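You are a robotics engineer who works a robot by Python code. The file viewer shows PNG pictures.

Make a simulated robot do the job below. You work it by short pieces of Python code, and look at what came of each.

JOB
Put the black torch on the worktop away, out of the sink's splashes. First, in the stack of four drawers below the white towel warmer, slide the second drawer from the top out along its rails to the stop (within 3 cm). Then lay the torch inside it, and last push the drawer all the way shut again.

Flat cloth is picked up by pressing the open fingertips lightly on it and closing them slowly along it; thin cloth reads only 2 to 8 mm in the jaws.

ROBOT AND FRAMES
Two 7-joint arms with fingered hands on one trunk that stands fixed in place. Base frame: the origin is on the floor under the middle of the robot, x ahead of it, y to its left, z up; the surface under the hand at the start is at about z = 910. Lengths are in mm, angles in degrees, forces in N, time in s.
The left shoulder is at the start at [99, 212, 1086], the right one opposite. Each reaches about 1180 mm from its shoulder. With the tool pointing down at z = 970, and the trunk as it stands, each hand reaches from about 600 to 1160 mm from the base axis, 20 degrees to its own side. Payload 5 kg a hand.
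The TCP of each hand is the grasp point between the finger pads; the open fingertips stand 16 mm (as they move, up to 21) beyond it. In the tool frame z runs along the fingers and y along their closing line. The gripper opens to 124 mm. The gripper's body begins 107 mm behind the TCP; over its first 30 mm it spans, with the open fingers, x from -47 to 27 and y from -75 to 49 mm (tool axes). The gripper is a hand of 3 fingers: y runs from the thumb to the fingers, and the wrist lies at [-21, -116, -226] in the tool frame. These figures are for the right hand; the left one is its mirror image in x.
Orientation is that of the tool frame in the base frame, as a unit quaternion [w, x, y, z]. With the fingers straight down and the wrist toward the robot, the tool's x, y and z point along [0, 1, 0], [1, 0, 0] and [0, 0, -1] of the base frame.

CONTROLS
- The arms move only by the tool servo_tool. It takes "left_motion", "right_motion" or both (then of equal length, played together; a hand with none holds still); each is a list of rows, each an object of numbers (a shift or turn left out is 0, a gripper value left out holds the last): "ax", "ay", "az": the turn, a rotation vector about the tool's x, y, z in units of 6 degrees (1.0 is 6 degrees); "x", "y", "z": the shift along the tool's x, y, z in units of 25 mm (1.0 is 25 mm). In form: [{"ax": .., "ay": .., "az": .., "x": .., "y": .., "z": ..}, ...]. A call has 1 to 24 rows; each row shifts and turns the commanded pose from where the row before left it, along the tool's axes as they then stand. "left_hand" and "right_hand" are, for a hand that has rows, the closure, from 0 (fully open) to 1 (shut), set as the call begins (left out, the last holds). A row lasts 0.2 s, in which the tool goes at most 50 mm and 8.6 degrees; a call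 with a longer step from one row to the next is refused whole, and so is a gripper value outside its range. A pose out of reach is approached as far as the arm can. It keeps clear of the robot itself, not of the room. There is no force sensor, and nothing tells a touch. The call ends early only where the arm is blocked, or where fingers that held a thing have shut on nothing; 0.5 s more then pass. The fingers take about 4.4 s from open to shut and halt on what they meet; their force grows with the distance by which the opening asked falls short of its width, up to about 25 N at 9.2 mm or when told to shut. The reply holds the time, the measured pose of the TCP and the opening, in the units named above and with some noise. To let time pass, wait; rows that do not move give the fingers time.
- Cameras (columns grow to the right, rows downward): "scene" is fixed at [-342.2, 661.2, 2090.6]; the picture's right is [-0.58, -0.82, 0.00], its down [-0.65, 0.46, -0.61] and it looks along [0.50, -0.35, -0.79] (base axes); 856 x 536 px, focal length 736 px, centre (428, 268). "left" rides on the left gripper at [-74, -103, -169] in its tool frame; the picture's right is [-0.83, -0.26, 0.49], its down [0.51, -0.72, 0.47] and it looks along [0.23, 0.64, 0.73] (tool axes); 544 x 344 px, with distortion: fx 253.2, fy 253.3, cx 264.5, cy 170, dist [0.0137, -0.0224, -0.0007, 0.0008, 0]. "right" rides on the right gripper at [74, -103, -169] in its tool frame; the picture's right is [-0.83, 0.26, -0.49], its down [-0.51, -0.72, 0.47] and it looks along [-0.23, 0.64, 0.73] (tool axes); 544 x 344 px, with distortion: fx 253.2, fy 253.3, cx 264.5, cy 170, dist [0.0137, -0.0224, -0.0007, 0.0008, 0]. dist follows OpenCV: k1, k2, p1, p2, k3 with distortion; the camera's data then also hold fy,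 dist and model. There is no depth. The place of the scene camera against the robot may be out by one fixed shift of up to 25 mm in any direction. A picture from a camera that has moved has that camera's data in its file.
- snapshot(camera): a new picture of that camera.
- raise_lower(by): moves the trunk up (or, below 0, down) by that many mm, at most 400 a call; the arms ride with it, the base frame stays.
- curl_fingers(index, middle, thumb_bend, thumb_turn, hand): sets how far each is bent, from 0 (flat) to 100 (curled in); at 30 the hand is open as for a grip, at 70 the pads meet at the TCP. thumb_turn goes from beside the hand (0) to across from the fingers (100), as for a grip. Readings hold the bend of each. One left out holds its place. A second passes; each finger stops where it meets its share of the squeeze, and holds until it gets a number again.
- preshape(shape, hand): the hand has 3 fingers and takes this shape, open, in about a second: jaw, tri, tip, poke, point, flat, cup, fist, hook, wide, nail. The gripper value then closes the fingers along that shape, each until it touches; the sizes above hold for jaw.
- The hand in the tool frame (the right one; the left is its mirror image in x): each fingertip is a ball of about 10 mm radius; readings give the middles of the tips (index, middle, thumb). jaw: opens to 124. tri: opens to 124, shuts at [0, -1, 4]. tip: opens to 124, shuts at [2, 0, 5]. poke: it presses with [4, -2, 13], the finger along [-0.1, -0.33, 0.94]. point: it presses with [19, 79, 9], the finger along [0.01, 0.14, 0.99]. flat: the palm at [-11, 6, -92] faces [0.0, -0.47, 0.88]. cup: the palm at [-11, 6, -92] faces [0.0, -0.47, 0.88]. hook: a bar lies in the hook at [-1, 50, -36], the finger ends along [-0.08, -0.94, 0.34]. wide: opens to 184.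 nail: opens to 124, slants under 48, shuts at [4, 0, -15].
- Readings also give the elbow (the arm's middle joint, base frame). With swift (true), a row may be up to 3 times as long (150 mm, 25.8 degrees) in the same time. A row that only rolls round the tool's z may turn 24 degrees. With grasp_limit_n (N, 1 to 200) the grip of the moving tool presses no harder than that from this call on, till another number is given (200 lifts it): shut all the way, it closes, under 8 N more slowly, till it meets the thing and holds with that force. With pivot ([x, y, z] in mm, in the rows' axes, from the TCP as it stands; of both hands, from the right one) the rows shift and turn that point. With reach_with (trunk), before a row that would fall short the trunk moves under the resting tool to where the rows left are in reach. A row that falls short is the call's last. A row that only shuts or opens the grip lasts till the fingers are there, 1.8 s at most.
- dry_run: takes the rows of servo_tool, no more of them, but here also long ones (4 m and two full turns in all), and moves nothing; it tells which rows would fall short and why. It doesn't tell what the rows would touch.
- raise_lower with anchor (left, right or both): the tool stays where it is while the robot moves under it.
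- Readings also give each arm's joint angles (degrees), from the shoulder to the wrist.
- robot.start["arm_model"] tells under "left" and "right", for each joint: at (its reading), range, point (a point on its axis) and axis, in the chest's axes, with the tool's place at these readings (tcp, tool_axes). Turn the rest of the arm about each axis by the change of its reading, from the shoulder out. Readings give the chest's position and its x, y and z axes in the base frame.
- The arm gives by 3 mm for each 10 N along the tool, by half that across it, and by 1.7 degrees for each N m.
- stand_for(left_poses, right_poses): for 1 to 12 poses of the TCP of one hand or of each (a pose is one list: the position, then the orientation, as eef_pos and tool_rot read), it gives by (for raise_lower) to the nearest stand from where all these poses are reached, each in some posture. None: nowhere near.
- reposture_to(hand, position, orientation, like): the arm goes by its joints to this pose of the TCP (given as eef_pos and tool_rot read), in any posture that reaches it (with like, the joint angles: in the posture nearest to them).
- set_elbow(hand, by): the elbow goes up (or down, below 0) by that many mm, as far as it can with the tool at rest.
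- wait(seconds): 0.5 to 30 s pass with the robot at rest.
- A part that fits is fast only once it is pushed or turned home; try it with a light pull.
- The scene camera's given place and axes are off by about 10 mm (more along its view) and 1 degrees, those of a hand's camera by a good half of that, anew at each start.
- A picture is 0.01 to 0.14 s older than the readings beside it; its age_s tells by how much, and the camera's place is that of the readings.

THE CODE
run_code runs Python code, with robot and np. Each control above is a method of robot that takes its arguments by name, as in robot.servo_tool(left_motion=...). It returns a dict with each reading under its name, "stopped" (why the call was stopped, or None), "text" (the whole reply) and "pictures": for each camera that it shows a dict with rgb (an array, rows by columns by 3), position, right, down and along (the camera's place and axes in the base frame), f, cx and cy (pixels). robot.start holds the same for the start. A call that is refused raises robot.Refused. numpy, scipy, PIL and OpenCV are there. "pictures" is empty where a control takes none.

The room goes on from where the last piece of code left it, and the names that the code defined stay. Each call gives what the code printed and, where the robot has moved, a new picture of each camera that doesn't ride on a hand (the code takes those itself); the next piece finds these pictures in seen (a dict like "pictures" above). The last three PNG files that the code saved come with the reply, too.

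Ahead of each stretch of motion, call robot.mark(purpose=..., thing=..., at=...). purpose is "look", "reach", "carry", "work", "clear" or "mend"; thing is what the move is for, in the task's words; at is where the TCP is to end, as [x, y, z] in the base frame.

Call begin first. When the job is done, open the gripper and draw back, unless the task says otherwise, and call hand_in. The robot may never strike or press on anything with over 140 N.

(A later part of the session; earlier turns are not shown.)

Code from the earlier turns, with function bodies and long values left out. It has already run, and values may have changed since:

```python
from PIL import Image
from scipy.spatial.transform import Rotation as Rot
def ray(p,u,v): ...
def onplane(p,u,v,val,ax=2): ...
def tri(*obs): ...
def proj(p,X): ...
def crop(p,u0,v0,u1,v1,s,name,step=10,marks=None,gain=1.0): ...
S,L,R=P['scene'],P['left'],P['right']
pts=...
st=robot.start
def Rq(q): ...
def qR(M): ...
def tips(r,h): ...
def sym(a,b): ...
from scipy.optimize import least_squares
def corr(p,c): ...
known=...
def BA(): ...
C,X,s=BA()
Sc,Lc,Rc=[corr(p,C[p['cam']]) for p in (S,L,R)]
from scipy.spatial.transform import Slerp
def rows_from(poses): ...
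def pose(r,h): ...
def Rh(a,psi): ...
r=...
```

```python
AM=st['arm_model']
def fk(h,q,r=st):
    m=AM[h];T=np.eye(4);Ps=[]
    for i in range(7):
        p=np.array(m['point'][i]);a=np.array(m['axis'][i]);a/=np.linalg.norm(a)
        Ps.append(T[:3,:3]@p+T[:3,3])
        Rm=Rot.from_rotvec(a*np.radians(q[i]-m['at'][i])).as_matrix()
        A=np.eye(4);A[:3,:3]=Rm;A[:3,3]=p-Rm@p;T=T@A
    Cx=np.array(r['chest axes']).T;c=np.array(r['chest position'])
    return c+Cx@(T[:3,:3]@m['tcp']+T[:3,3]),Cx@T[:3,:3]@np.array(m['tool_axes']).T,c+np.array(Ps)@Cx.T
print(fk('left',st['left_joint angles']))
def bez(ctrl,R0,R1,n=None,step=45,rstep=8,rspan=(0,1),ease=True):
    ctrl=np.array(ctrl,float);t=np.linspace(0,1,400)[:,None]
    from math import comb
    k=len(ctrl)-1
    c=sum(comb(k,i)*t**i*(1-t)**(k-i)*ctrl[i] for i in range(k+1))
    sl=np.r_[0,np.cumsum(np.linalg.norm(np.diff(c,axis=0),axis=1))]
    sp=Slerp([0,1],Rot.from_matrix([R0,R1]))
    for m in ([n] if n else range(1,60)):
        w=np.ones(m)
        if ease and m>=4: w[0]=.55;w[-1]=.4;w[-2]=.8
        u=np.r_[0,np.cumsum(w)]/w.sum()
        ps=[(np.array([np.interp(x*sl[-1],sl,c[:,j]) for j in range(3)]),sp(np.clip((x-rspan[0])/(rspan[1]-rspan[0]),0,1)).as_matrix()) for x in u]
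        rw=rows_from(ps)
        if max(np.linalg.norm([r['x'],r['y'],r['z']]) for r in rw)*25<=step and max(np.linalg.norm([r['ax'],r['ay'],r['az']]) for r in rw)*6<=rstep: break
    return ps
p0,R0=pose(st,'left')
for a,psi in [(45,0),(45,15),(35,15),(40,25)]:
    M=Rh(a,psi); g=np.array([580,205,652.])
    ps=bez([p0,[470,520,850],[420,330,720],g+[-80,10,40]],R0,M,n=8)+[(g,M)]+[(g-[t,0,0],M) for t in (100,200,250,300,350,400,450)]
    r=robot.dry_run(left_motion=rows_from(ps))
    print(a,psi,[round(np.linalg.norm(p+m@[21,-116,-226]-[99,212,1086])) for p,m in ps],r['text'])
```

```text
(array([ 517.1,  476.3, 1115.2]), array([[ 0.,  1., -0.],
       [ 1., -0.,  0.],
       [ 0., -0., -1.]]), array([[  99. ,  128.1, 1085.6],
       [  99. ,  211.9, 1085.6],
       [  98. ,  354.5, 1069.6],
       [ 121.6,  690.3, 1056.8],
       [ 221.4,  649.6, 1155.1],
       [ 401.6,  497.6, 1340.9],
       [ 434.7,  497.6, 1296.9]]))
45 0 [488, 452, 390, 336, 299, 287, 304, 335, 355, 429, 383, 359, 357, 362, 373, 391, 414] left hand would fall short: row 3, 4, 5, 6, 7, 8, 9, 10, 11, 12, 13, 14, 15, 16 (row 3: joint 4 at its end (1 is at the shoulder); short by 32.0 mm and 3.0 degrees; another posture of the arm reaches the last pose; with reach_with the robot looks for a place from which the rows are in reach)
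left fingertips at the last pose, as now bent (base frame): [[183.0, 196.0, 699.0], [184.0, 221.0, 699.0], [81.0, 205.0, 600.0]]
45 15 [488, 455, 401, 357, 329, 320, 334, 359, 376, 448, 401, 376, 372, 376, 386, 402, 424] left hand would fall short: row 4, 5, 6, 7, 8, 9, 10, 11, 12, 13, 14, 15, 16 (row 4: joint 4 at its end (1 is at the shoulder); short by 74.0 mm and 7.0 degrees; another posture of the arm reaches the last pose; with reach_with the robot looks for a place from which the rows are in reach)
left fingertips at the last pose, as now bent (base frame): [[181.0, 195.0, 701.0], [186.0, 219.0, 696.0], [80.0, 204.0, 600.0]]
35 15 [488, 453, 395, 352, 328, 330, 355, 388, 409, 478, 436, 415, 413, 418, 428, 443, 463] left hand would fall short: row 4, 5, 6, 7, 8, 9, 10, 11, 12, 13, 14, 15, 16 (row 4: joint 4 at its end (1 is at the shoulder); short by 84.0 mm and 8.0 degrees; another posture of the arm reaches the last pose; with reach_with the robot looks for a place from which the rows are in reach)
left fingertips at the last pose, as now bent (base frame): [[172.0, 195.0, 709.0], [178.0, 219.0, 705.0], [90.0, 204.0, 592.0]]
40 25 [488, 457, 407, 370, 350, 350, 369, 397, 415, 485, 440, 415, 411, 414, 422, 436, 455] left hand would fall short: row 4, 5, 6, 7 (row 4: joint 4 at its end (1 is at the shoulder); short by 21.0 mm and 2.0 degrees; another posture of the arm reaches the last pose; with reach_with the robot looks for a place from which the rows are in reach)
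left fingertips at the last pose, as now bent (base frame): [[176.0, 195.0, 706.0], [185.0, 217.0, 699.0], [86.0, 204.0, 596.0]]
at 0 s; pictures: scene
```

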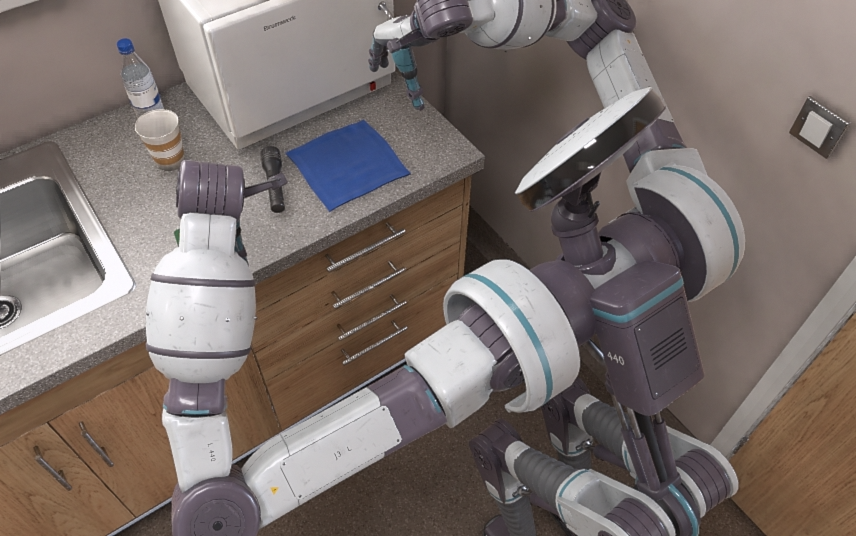

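```python
import itertools
M=Rh(37,20); g=np.array([580,200,652.]); pre=g-85*np.array([np.cos(np.radians(30)),0,-np.sin(np.radians(30))])
best=[]
for y1,z1,y2,z2,rs in itertools.product([480,520,560],[760,820,880],[380,440,500,560],[660,700,740],[(0,1),(.2,1),(0,.8),(.3,1)]):
    ps=bez([p0,[490,y1,z1],[480,y2,z2],pre],R0,M,n=16,rspan=rs)
    d=min(np.linalg.norm(p+m@[21,-116,-226]-[99,212,1086]) for p,m in ps)
    ln=sum(np.linalg.norm(a[0]-b[0]) for a,b in zip(ps[:-1],ps[1:]))
    if d>398: best.append((round(ln),round(d),y1,z1,y2,z2,rs))
best.sort();print(best[:5],pre)
_,_,y1,z1,y2,z2,rs=best[0]
path1=bez([p0,[490,y1,z1],[480,y2,z2],pre],R0,M,rspan=rs)
print(len(path1));print(np.array([p for p,m in path1]))
ps=path1+[(g,M)]+[(g-[t,0,0],M) for t in (150,300,400,470)]
print(robot.dry_run(left_motion=rows_from(ps))['text'])
```

```text
[(604, 400, 560, 760, 380, 740, (0, 0.8)), (608, 403, 560, 820, 440, 740, (0, 0.8)), (612, 400, 520, 820, 500, 740, (0, 0.8)), (616, 401, 560, 760, 380, 700, (0, 0.8)), (617, 408, 560, 880, 500, 740, (0, 0.8))] [506.4 200.  694.5]
16
[[ 517.1  476.8 1115.8]
 [ 515.3  482.  1092.3]
 [ 511.9  490.  1049.2]
 [ 508.5  495.5 1005.7]
 [ 504.9  497.7  962. ]
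 [ 501.3  495.5  918.3]
 [ 497.7  487.4  875.3]
 [ 494.6  471.4  834.5]
 [ 492.2  446.5  798.6]
 [ 491.   413.7  769.5]
 [ 491.3  375.7  747.4]
 [ 492.9  335.1  730.9]
 [ 495.8  293.2  718. ]
 [ 499.9  250.8  707. ]
 [ 504.   216.9  698.7]
 [ 506.4  200.   694.5]]
every row is in reach
left fingertips at the last pose, as now bent (base frame): [[154.0, 190.0, 708.0], [161.0, 213.0, 703.0], [68.0, 199.0, 593.0]]
at 0 s; pictures: scene
```

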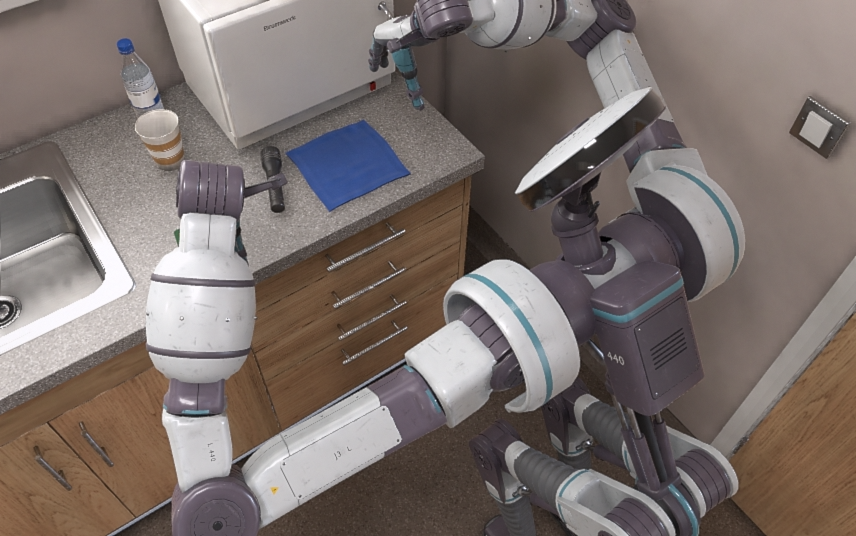

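```python
path1=bez([p0,[435,585,860],[455,480,730],pre],R0,M,rspan=(0,.8))
print(len(path1),[round(np.linalg.norm(p+m@[21,-116,-226]-[99,212,1086])) for p,m in path1])
ext=np.array([[x,91,z] for x in (-31,37) for z in (15,-60)])
print(np.array([[ (p+ext@m.T)[:,0].max(),(p+ext@m.T)[:,2].min()] for p,m in path1]).T)
d=robot.dry_run(left_motion=rows_from(path1+[(g,M)]+[(g-[t,0,0],M) for t in (200,400)]))['text'];print(d)
def show(r,h):
    print('stopped',r['stopped'],'t',r['time_s'])
    for k in ['eef_pos','tool_rot','finger_gap','bend','fingertips','joint angles','elbow']: print(' ',k,r[h+'_'+k])
    print('  chest',r['chest position'])
def snap(c,name=None,s=2,gain=1):
    r=robot.snapshot(camera=c);p=r['pictures'][c];p['cam']=['scene','left','right'].index(c)
    if name:
        im=Image.fromarray(np.clip(p['rgb']*float(gain),0,255).astype(np.uint8));im.resize((im.width*s,im.height*s),Image.LANCZOS).save(name)
    return p
if d.startswith('every row'):
    robot.mark(purpose='reach',thing='second drawer from the top (its handle)',at=pre.tolist())
    r=robot.servo_tool(left_motion=rows_from(path1),left_hand=0.73)
    print(r['text'])
    L1=snap('left','a.png');S1=snap('scene','b.png'); r1=r
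```

```text
17 [488, 473, 449, 429, 416, 408, 404, 403, 403, 404, 407, 412, 420, 417, 412, 410, 409]
[[ 608.1  602.3  591.9  581.9  572.5  564.2  557.5  553.1  551.2  551.6  553.5  556.3  559.4  565.7  573.3  579.4  582.5]
 [1100.8 1083.  1050.  1016.   980.9  944.9  909.   874.7  844.4  819.9  801.2  787.6  777.9  767.7  758.8  753.4  751.1]]
every row is in reach
left fingertips at the last pose, as now bent (base frame): [[223.0, 190.0, 708.0], [231.0, 213.0, 703.0], [138.0, 199.0, 593.0]]
time_s: 3.7
left_eef_pos: [506.2, 200.3, 693.8]
left_tool_rot: [0.421, 0.677, 0.569, 0.201]
left_finger_gap: 33.8
left_shape: jaw
left_bend: [59.0, 59.0, 59.0, 100.0]
left_fingertips: [[-7.6, 26.2, 5.2], [14.3, 27.1, 4.8], [1.1, -26.4, 2.8]]
left_joint angles: [-3.1, 12.1, 7.2, 136.4, 78.7, -12.9, -51.8]
left_elbow: [-169.9, 317.4, 701.4]
right_eef_pos: [646.1, 35.7, 1153.9]
right_tool_rot: [0.0, 0.708, 0.707, 0.0]
right_finger_gap: 123.7
right_shape: jaw
right_bend: [30.0, 30.0, 30.0, 97.0]
right_fingertips: [[9.1, 70.9, 3.4], [-15.3, 72.0, 5.1], [0.3, -72.9, 2.1]]
right_joint angles: [137.3, 25.0, -63.2, 113.0, -107.0, 112.2, -100.9]
right_elbow: [534.5, -386.4, 1188.9]
left joints allow a turn about the tool's z of: [170.0, -10.0]
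trunk travel left (down, up): [-275.0, 289.0]
chest position: [83.0, 0.4, 1097.1]
chest axes: [[0.8071, -0.0001, -0.5904], [0.0, 1.0, -0.0002], [0.5904, 0.0001, 0.8071]]
at 4 s; pictures: scene, a.png, b.png
```

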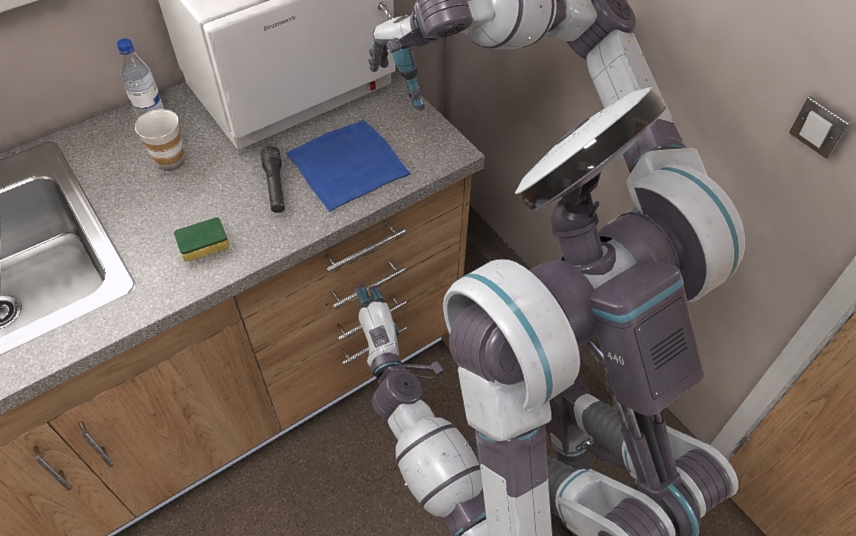

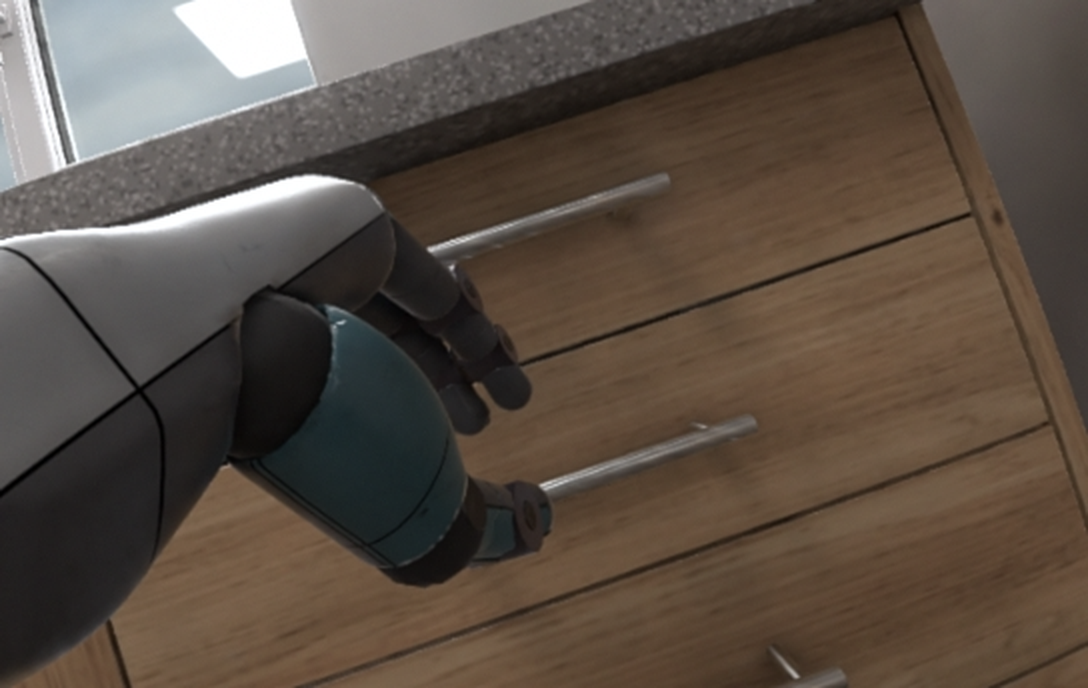

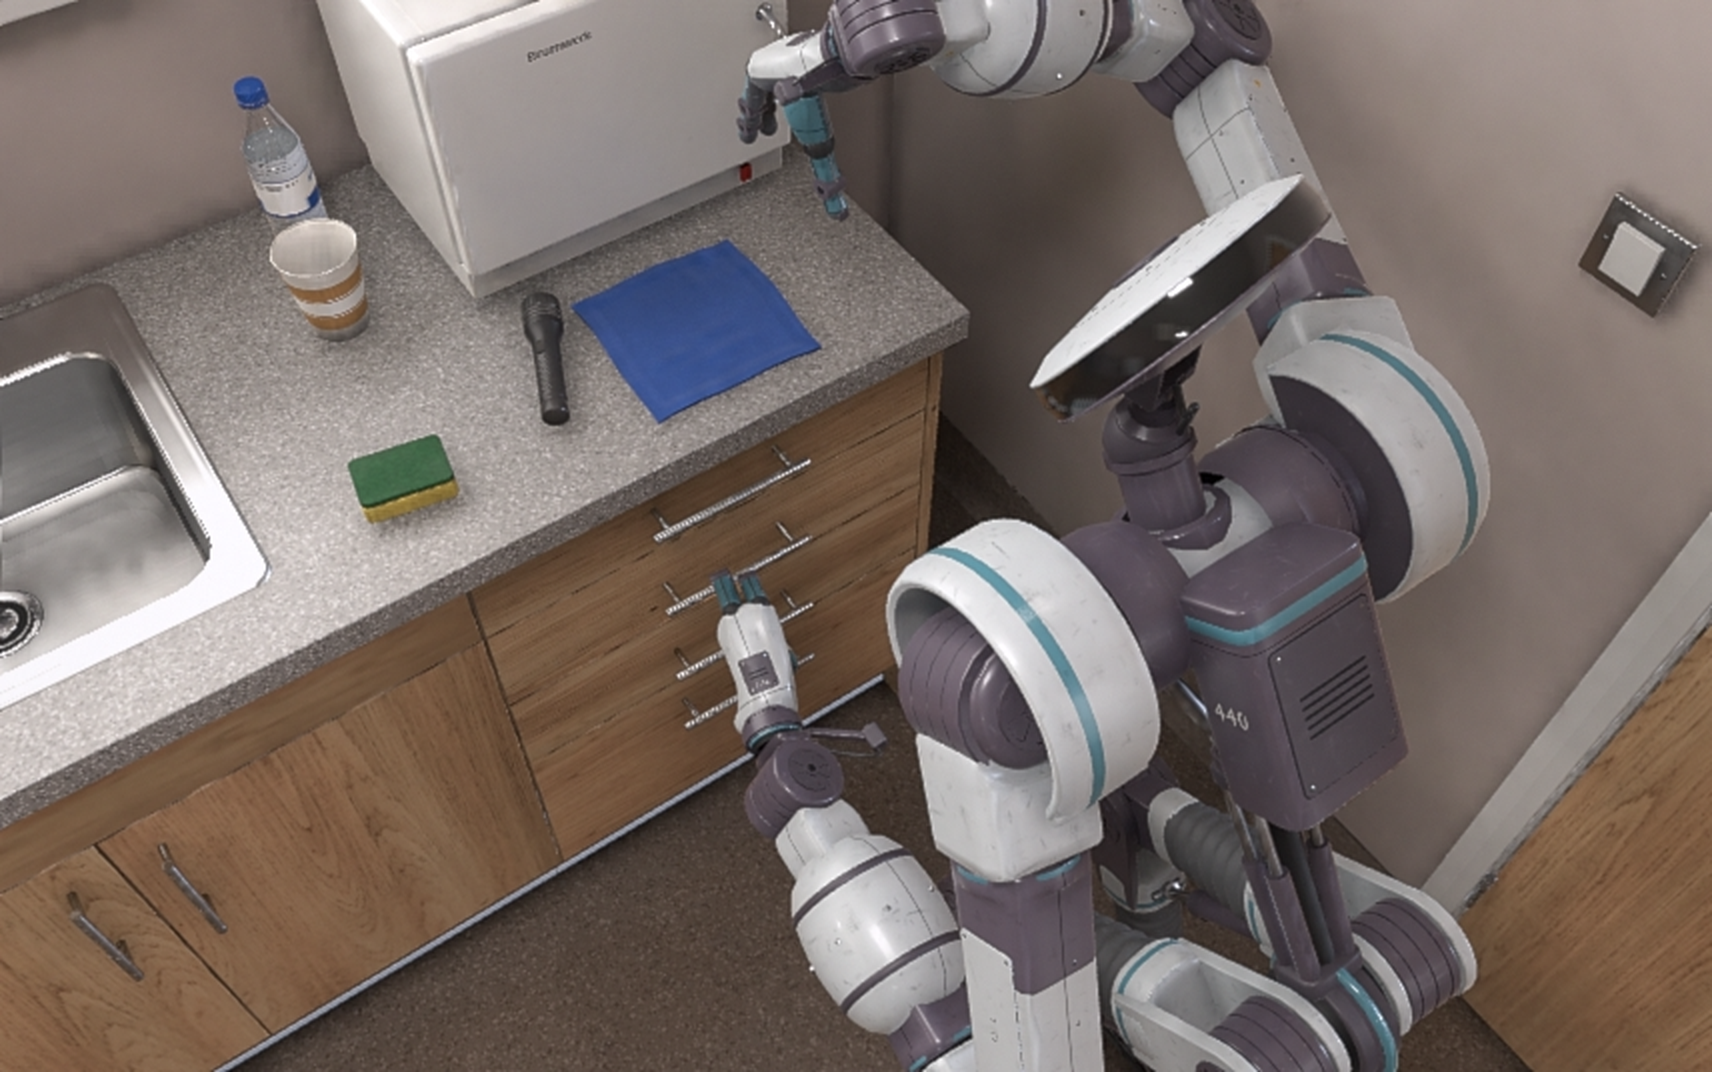

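```python
L1c=corr(L1,C[1])
mk=np.r_[proj(L1c,[X['h1R'],X['h2R'],X['h3R'],X['p2R']]),proj(L1c,tips(r1,'left'))]
print(mk)
crop(L1,210,160,440,344,5,'a.png',marks=mk,gain=1.7)
crop(L1,270,70,350,130,8,'b.png',marks=mk,gain=1.7)
```

```text
[[333.8  86.3]
 [377.4 209.8]
 [421.9 337.2]
 [345.  212.4]
 [254.4 193.4]
 [234.1 204.2]
 [259.8 252.6]]
at 4 s; pictures: a.png, b.png
```

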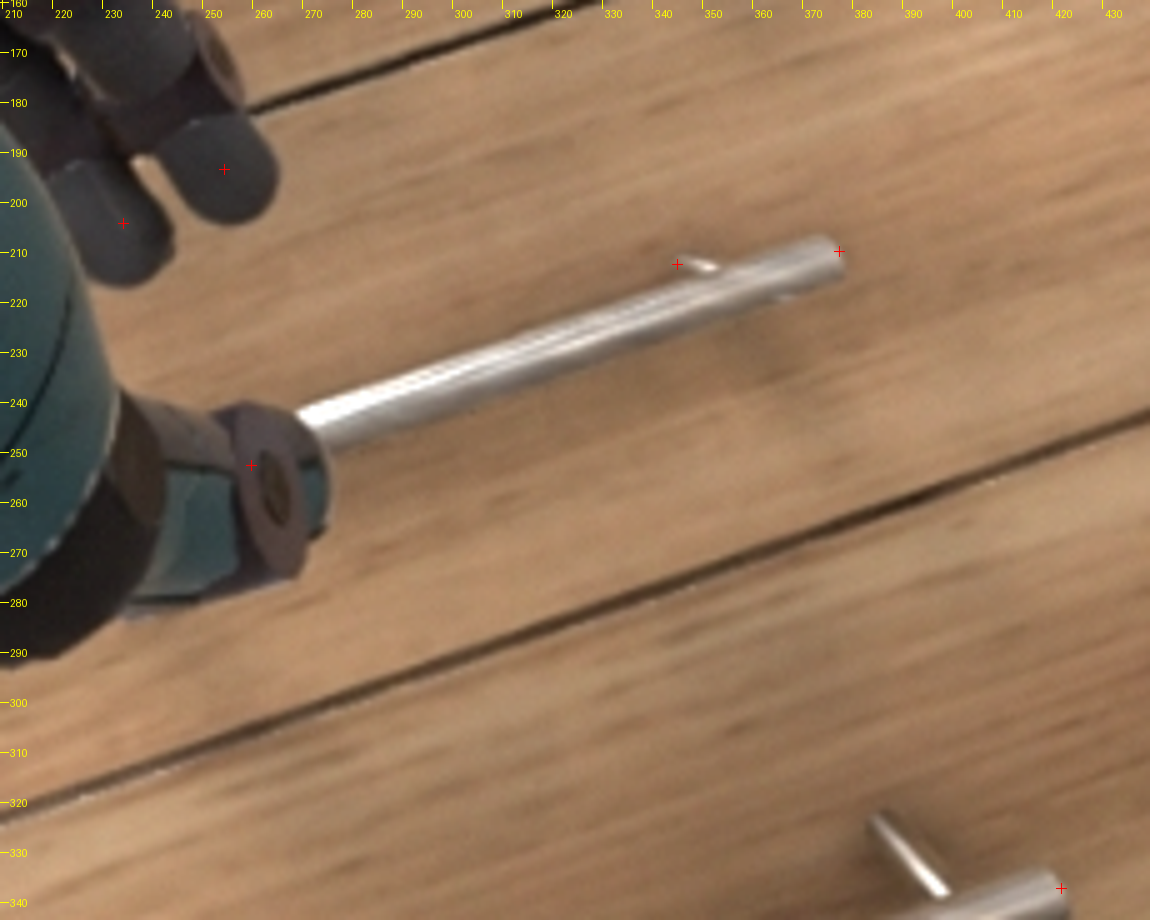

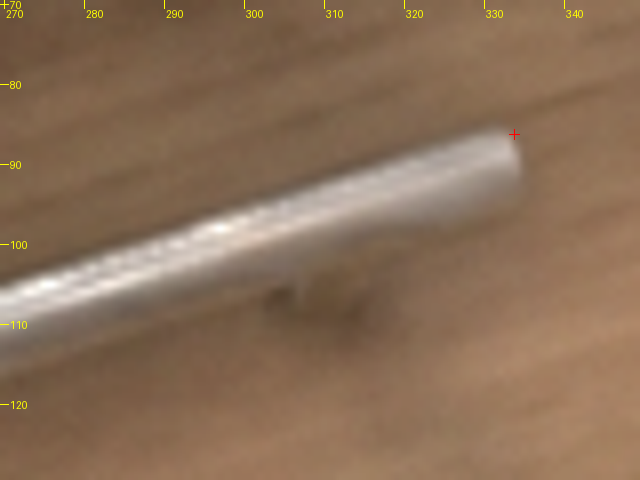

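```python
pts['h1R'].append((L1,333,90.5));pts['h2R'].append((L1,376,211.3));pts['h3R'].append((L1,421,338.5));pts['p2R'].append((L1,345,212.5))
pts['p3R']=[(L1,384.5,323),(S,390.3,294.7)]
known.append((L1,tips(r1,'left')[:2],[(254.8,194),(234,206)],[1,1]))
C,X,s=BA()
print(np.round(C,2).tolist(),s.cost)
for k in X: print(k,X[k])
L1c=corr(L1,C[1]);Sc,Lc,Rc=[corr(p,C[p['cam']]) for p in (S,L,R)]
print(onplane(L1c,280,242.3,X['h2L'][0],0),onplane(L1c,279,237,X['h2L'][0],0),onplane(L1c,282,248,X['h2L'][0],0))
print('seams',[onplane(L1c,u,v,618,0) for u,v in [(262,181),(486,107),(524,212),(210,323),(55,312)]])
```

```text
[[-1.86, -0.86, 4.03, -0.49, 0.14, -0.54], [4.5, 0.31, 0.68, -0.09, 0.14, -0.01], [0.29, 3.04, 5.86, -0.09, 0.2, 0.25]] 18.001861584292932
h1L [582.9 273.7 795.5]
h2L [583.  273.6 651.6]
h3L [583.  273.6 506.4]
h4L [583.  273.6 383.3]
h1R [581.   71.8 795.3]
h2R [581.   71.8 651.5]
h3R [581.1  71.8 506.4]
h4R [581.   71.8 383.3]
p2L [620.2 254.1 651.7]
p2R [621.3  94.6 652. ]
p3L [620.7 254.4 506.4]
clothNL [631.9 226.4 911.8]
clothFL [838.7 218.7 912.8]
clothNR [625.9  21.7 912.4]
clothFR [834.9  14.7 912.2]
tail [690.6 315.9 923.6]
red [889.8 -48.4 947. ]
warmer [907.3 304.5 916.5]
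sw [774.  287.2 943.5]
p3R [619.5  93.8 510. ]
[583.  183.8 652.6] [583.  183.  658.4] [583.  183.7 646. ]
seams [array([618. , 181.1, 723.5]), array([ 618. , -123.4,  722.2]), array([ 618. , -122.7,  579.9]), array([618. , 296. , 579.8]), array([618. , 473.6, 651.4])]
at 4 s; pictures: none, as the robot has not moved
```

```python
g=np.array([583.5,200,651.5])
robot.mark(purpose='reach',thing='second drawer from the top (its handle)',at=g.tolist())
ps=[(pre+(g-pre)*u,M) for u in (0,.35,.7,.9,1)]
r=robot.servo_tool(left_motion=rows_from(ps));show(r,'left')
L2=snap('left')
if not r['stopped'] and np.linalg.norm(np.array(r['left_eef_pos'])-g)<4:
    r=robot.servo_tool(left_motion=[{'x':0}],left_hand=1.0);show(r,'left')
L3=snap('left');r3=r
crop(L2,160,130,440,344,4,'a.png',gain=1.6);crop(L3,160,130,440,344,4,'b.png',gain=1.6)
```

```text
stopped None t 5.0
  eef_pos [583.9, 198.8, 652.0]
  tool_rot [0.422, 0.676, 0.569, 0.204]
  finger_gap 33.8
  bend [59.0, 60.0, 59.0, 100.0]
  fingertips [[-7.6, 26.2, 5.2], [15.2, 24.2, 3.9], [1.1, -26.4, 2.8]]
  joint angles [7.7, 12.6, 4.2, 126.0, 78.1, -12.8, -52.1]
  elbow [-91.5, 318.6, 656.8]
  chest [82.5, 0.1, 1097.0]
stopped None t 7.1
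  eef_pos [585.2, 200.0, 650.1]
  tool_rot [0.42, 0.676, 0.571, 0.201]
  finger_gap 4.7
  bend [70.0, 71.0, 67.0, 100.0]
  fingertips [[-8.8, 9.2, 4.0], [15.7, 6.0, 2.7], [0.1, -12.4, 2.2]]
  joint angles [7.8, 12.2, 4.4, 125.8, 77.5, -13.2, -51.6]
  elbow [-91.5, 314.2, 660.1]
  chest [81.9, 0.1, 1097.4]
at 7 s; pictures: scene, a.png, b.png
```

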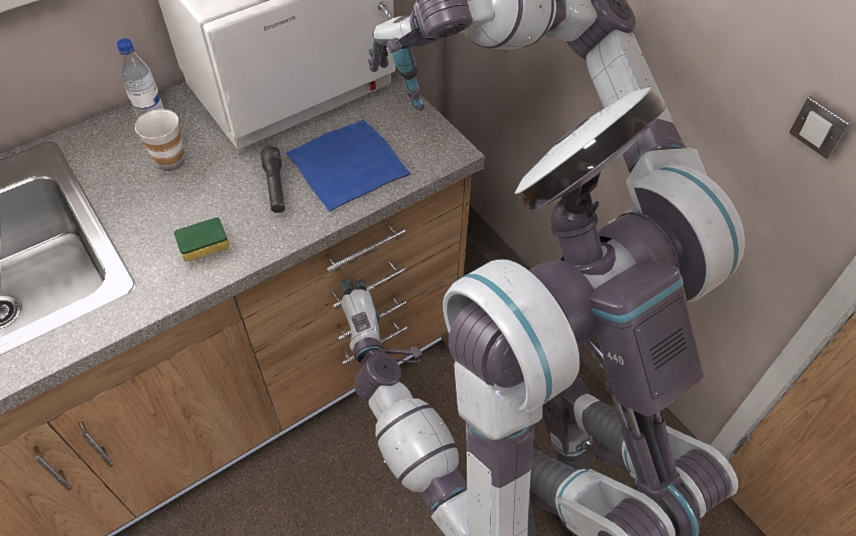

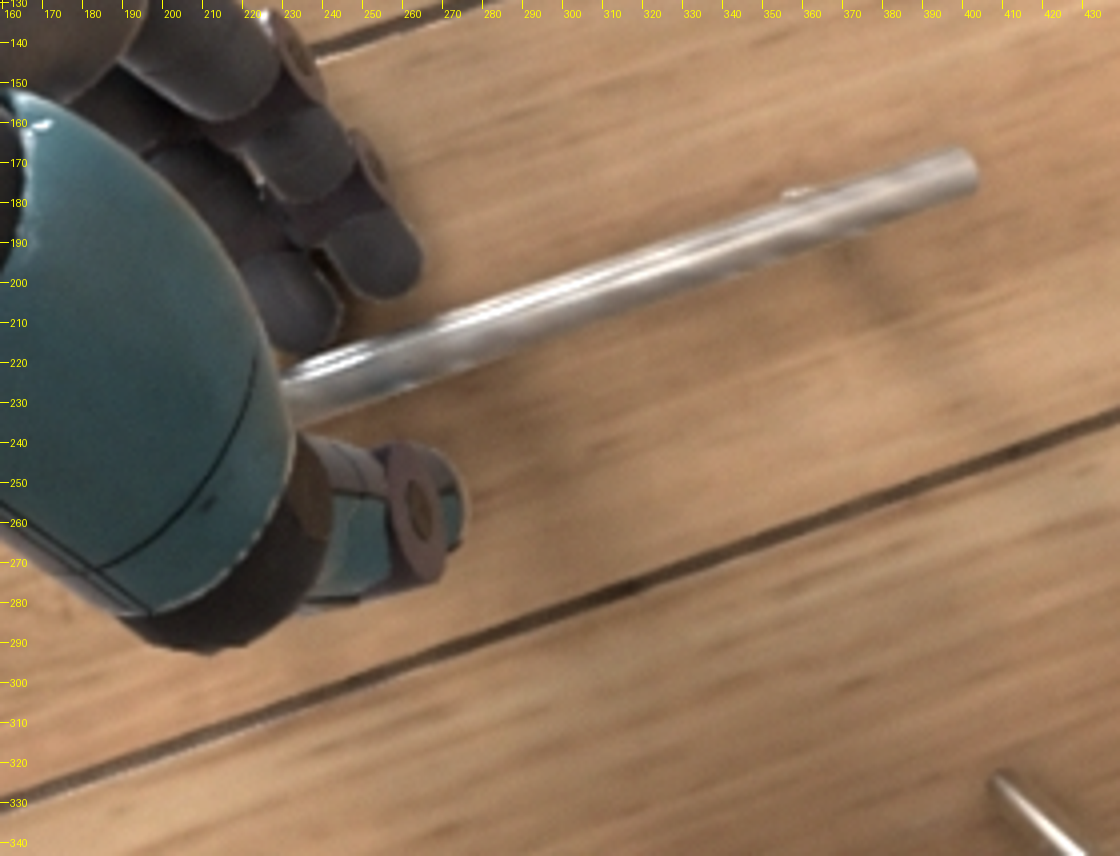

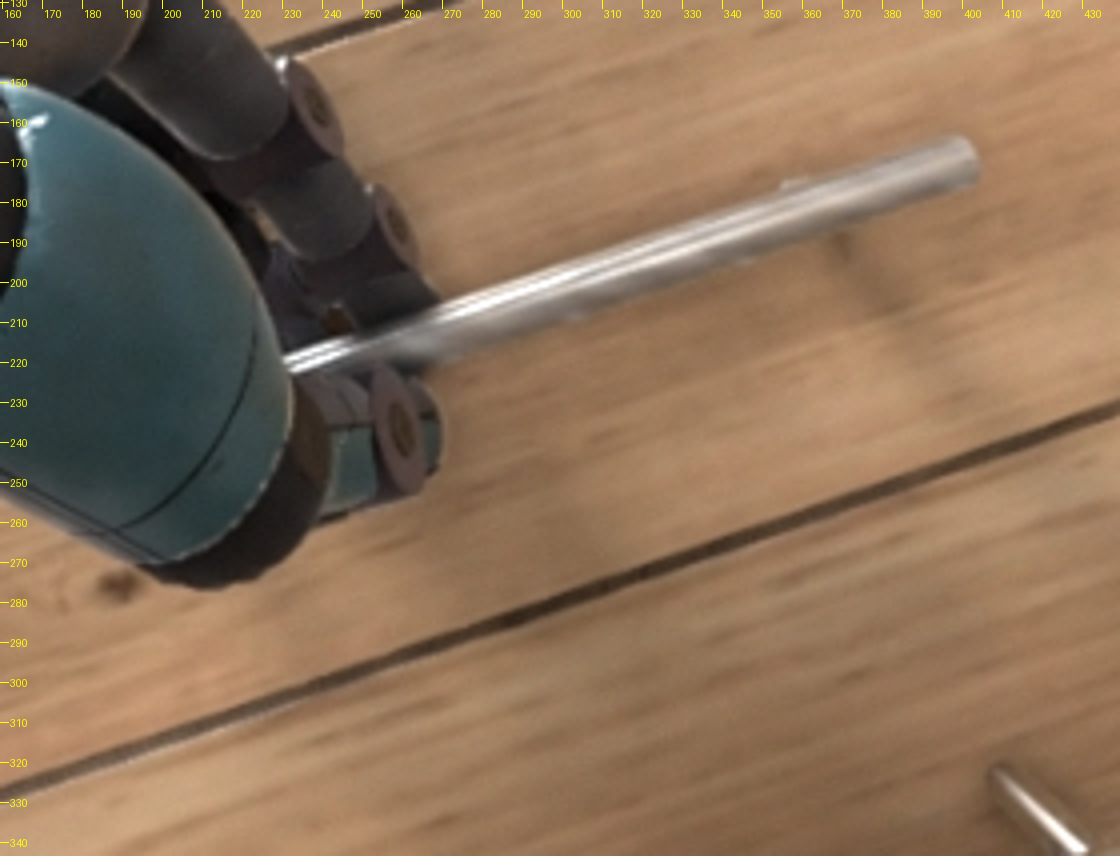

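```python
print(tri((corr(L2,C[1]),401.5,172),(L1c,376,211.3),(Lc,537.3,175.5)))
cmdL=g.copy()
def pull(steps):
    global cmdL
    ps=[(cmdL-[t,0,0],M) for t in np.r_[0,np.cumsum(steps)]]
    r=robot.servo_tool(left_motion=rows_from(ps));cmdL=ps[-1][0]
    show(r,'left');print('  cmd',cmdL,'lag',np.array(r['left_eef_pos'])-cmdL,'rot',np.degrees(Rot.from_matrix(M.T@Rq(r['left_tool_rot'])).as_rotvec()))
    if r['stopped'] or 'short' in r['text']: print(r['text'])
    return r
robot.mark(purpose='work',thing='second drawer from the top (slide it out)',at=(g-[200,0,0]).tolist())
r=pull([5,10,15,20,25,25,25,25,20,18,12])
L4=snap('left','a.png',gain=1.5);R4=snap('right','b.png');S4=snap('scene','c.png')
```

```text
(array([580.5,  71.9, 651.4]), [0.3, 0.5, 0.2])
stopped None t 9.8
  eef_pos [383.5, 202.3, 648.4]
  tool_rot [0.42, 0.675, 0.573, 0.2]
  finger_gap 1.3
  bend [70.0, 72.0, 68.0, 100.0]
  fingertips [[-13.9, 7.6, 4.7], [15.2, 2.0, 1.0], [-0.3, -12.2, 2.8]]
  joint angles [-19.1, 1.0, 12.6, 135.4, 124.2, -25.8, -102.6]
  elbow [-271.8, 228.0, 787.1]
  chest [84.8, 1.6, 1097.5]
  cmd [383.5 200.  651.5] lag [ 0.   2.3 -3.1] rot [ 0.1  0.3 -0.6]
at 10 s; pictures: scene, a.png, b.png, c.png
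```

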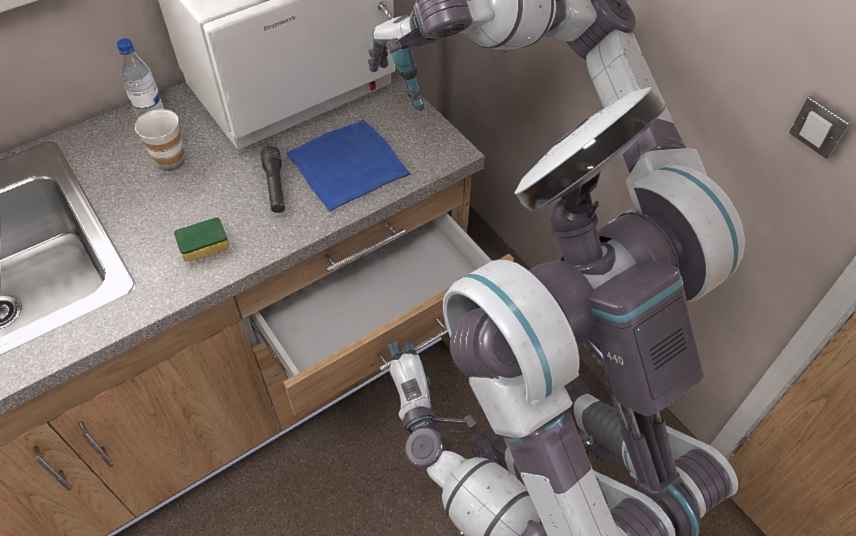

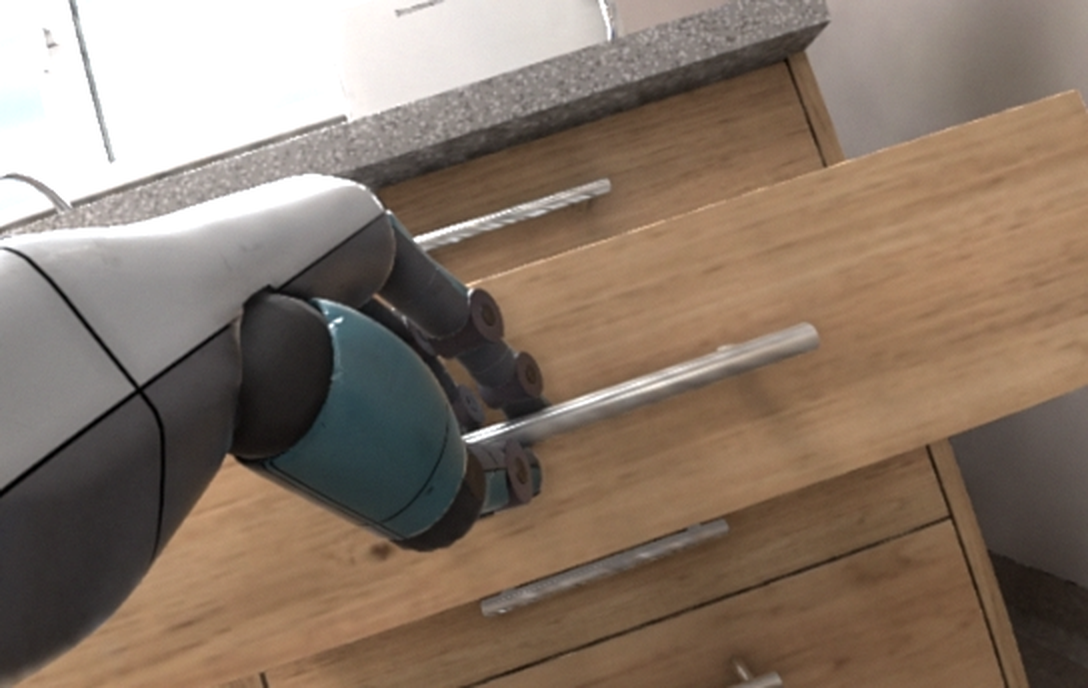

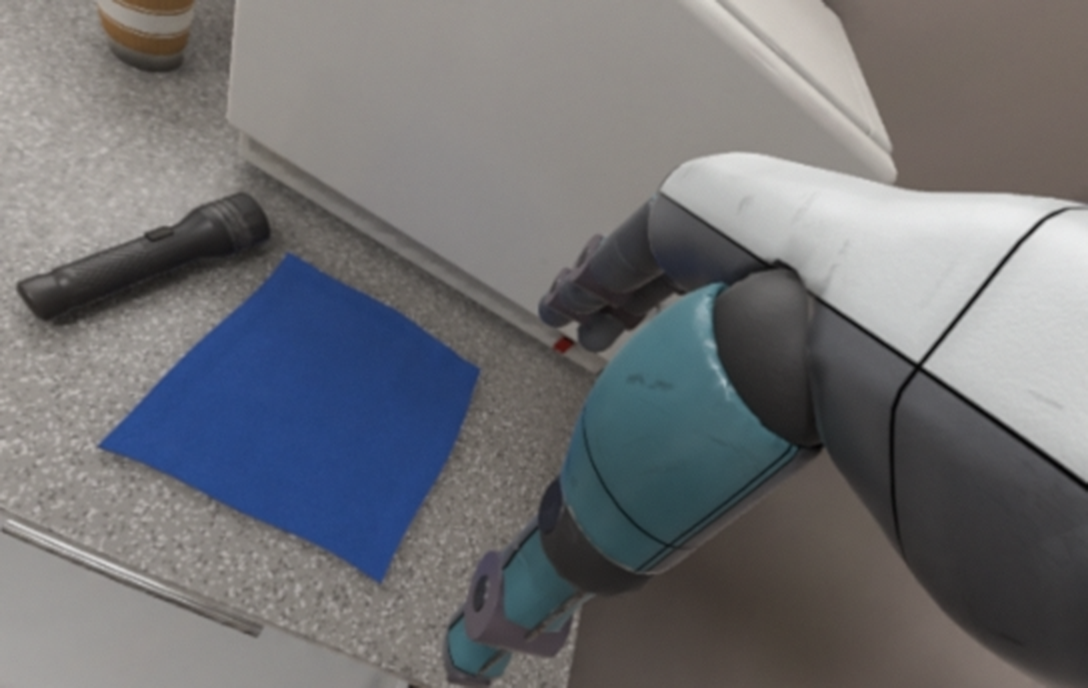

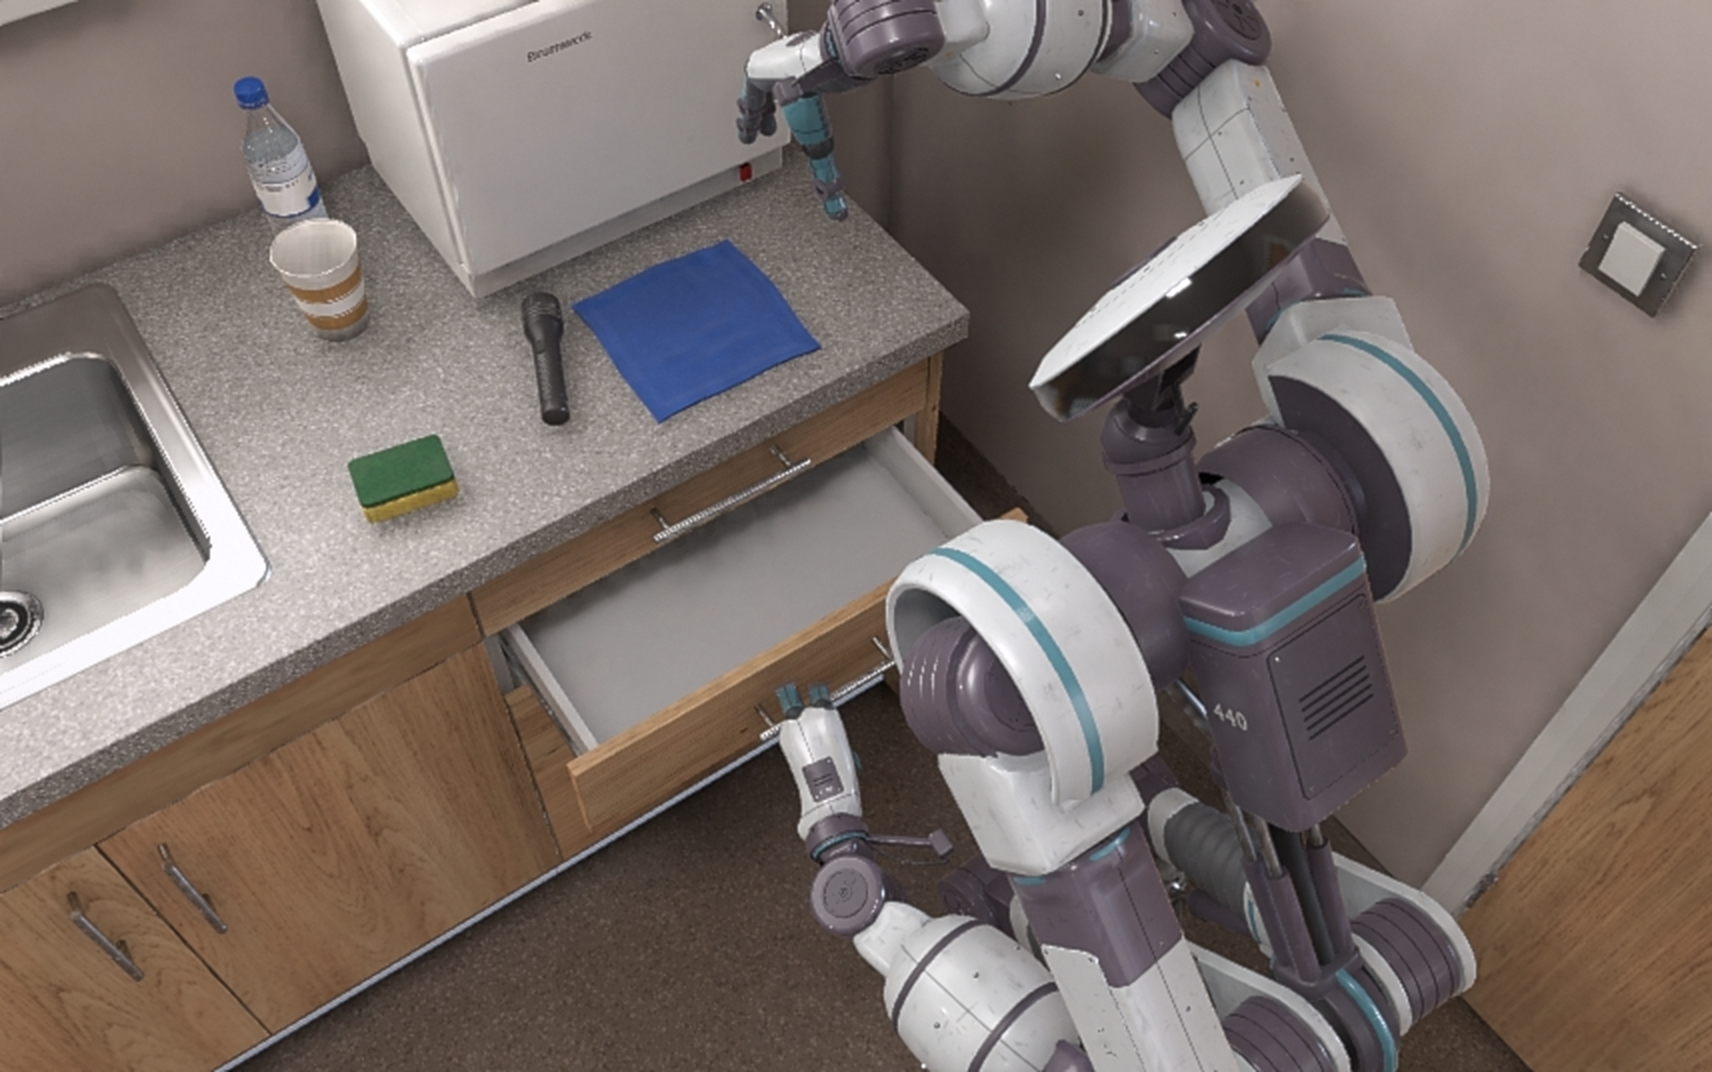

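```python
print(robot.dry_run(left_motion=rows_from([(cmdL-[t,0,0],M) for t in range(0,280,25)]))['text'])
print(fk('left',r['left_joint angles'],r)[2])
crop(S4,230,290,330,430,8,'a.png',gain=1.6)
crop(S4,370,320,760,536,4,'b.png',gain=1.3,step=20)
L4c=corr(L4,C[1])
print(proj(L4c,[[380,72,651.5],[380,74,651.5],X['h1R'],X['h3R'],X['h3L']]))
crop(L4,200,70,440,344,4,'c.png',gain=1.6,marks=proj(L4c,[[380,72,651.5],X['h1R'],X['h3R'],X['h3L']]))
print(onplane(Sc,381,368.5,651.6))
```

```text
every row is in reach
left fingertips at the last pose, as now bent (base frame): [[113.0, 185.0, 658.0], [115.0, 214.0, 651.0], [103.0, 198.0, 642.0]]
[[ 100.9  129.5 1085.6]
 [ 100.9  213.3 1085.5]
 [ -17.1  215.7 1003.9]
 [-272.5  229.2  784.7]
 [-140.8  255.1  727.7]
 [ 152.6  297.3  680.4]
 [ 205.7  282.7  681.9]]
[[404.2 169.5]
 [401.8 170.3]
 [305.   91.7]
 [363.8 263.6]
 [241.8 304.7]]
[377.8 272.6 651.6]
at 10 s; pictures: scene, a.png, b.png, c.png
```

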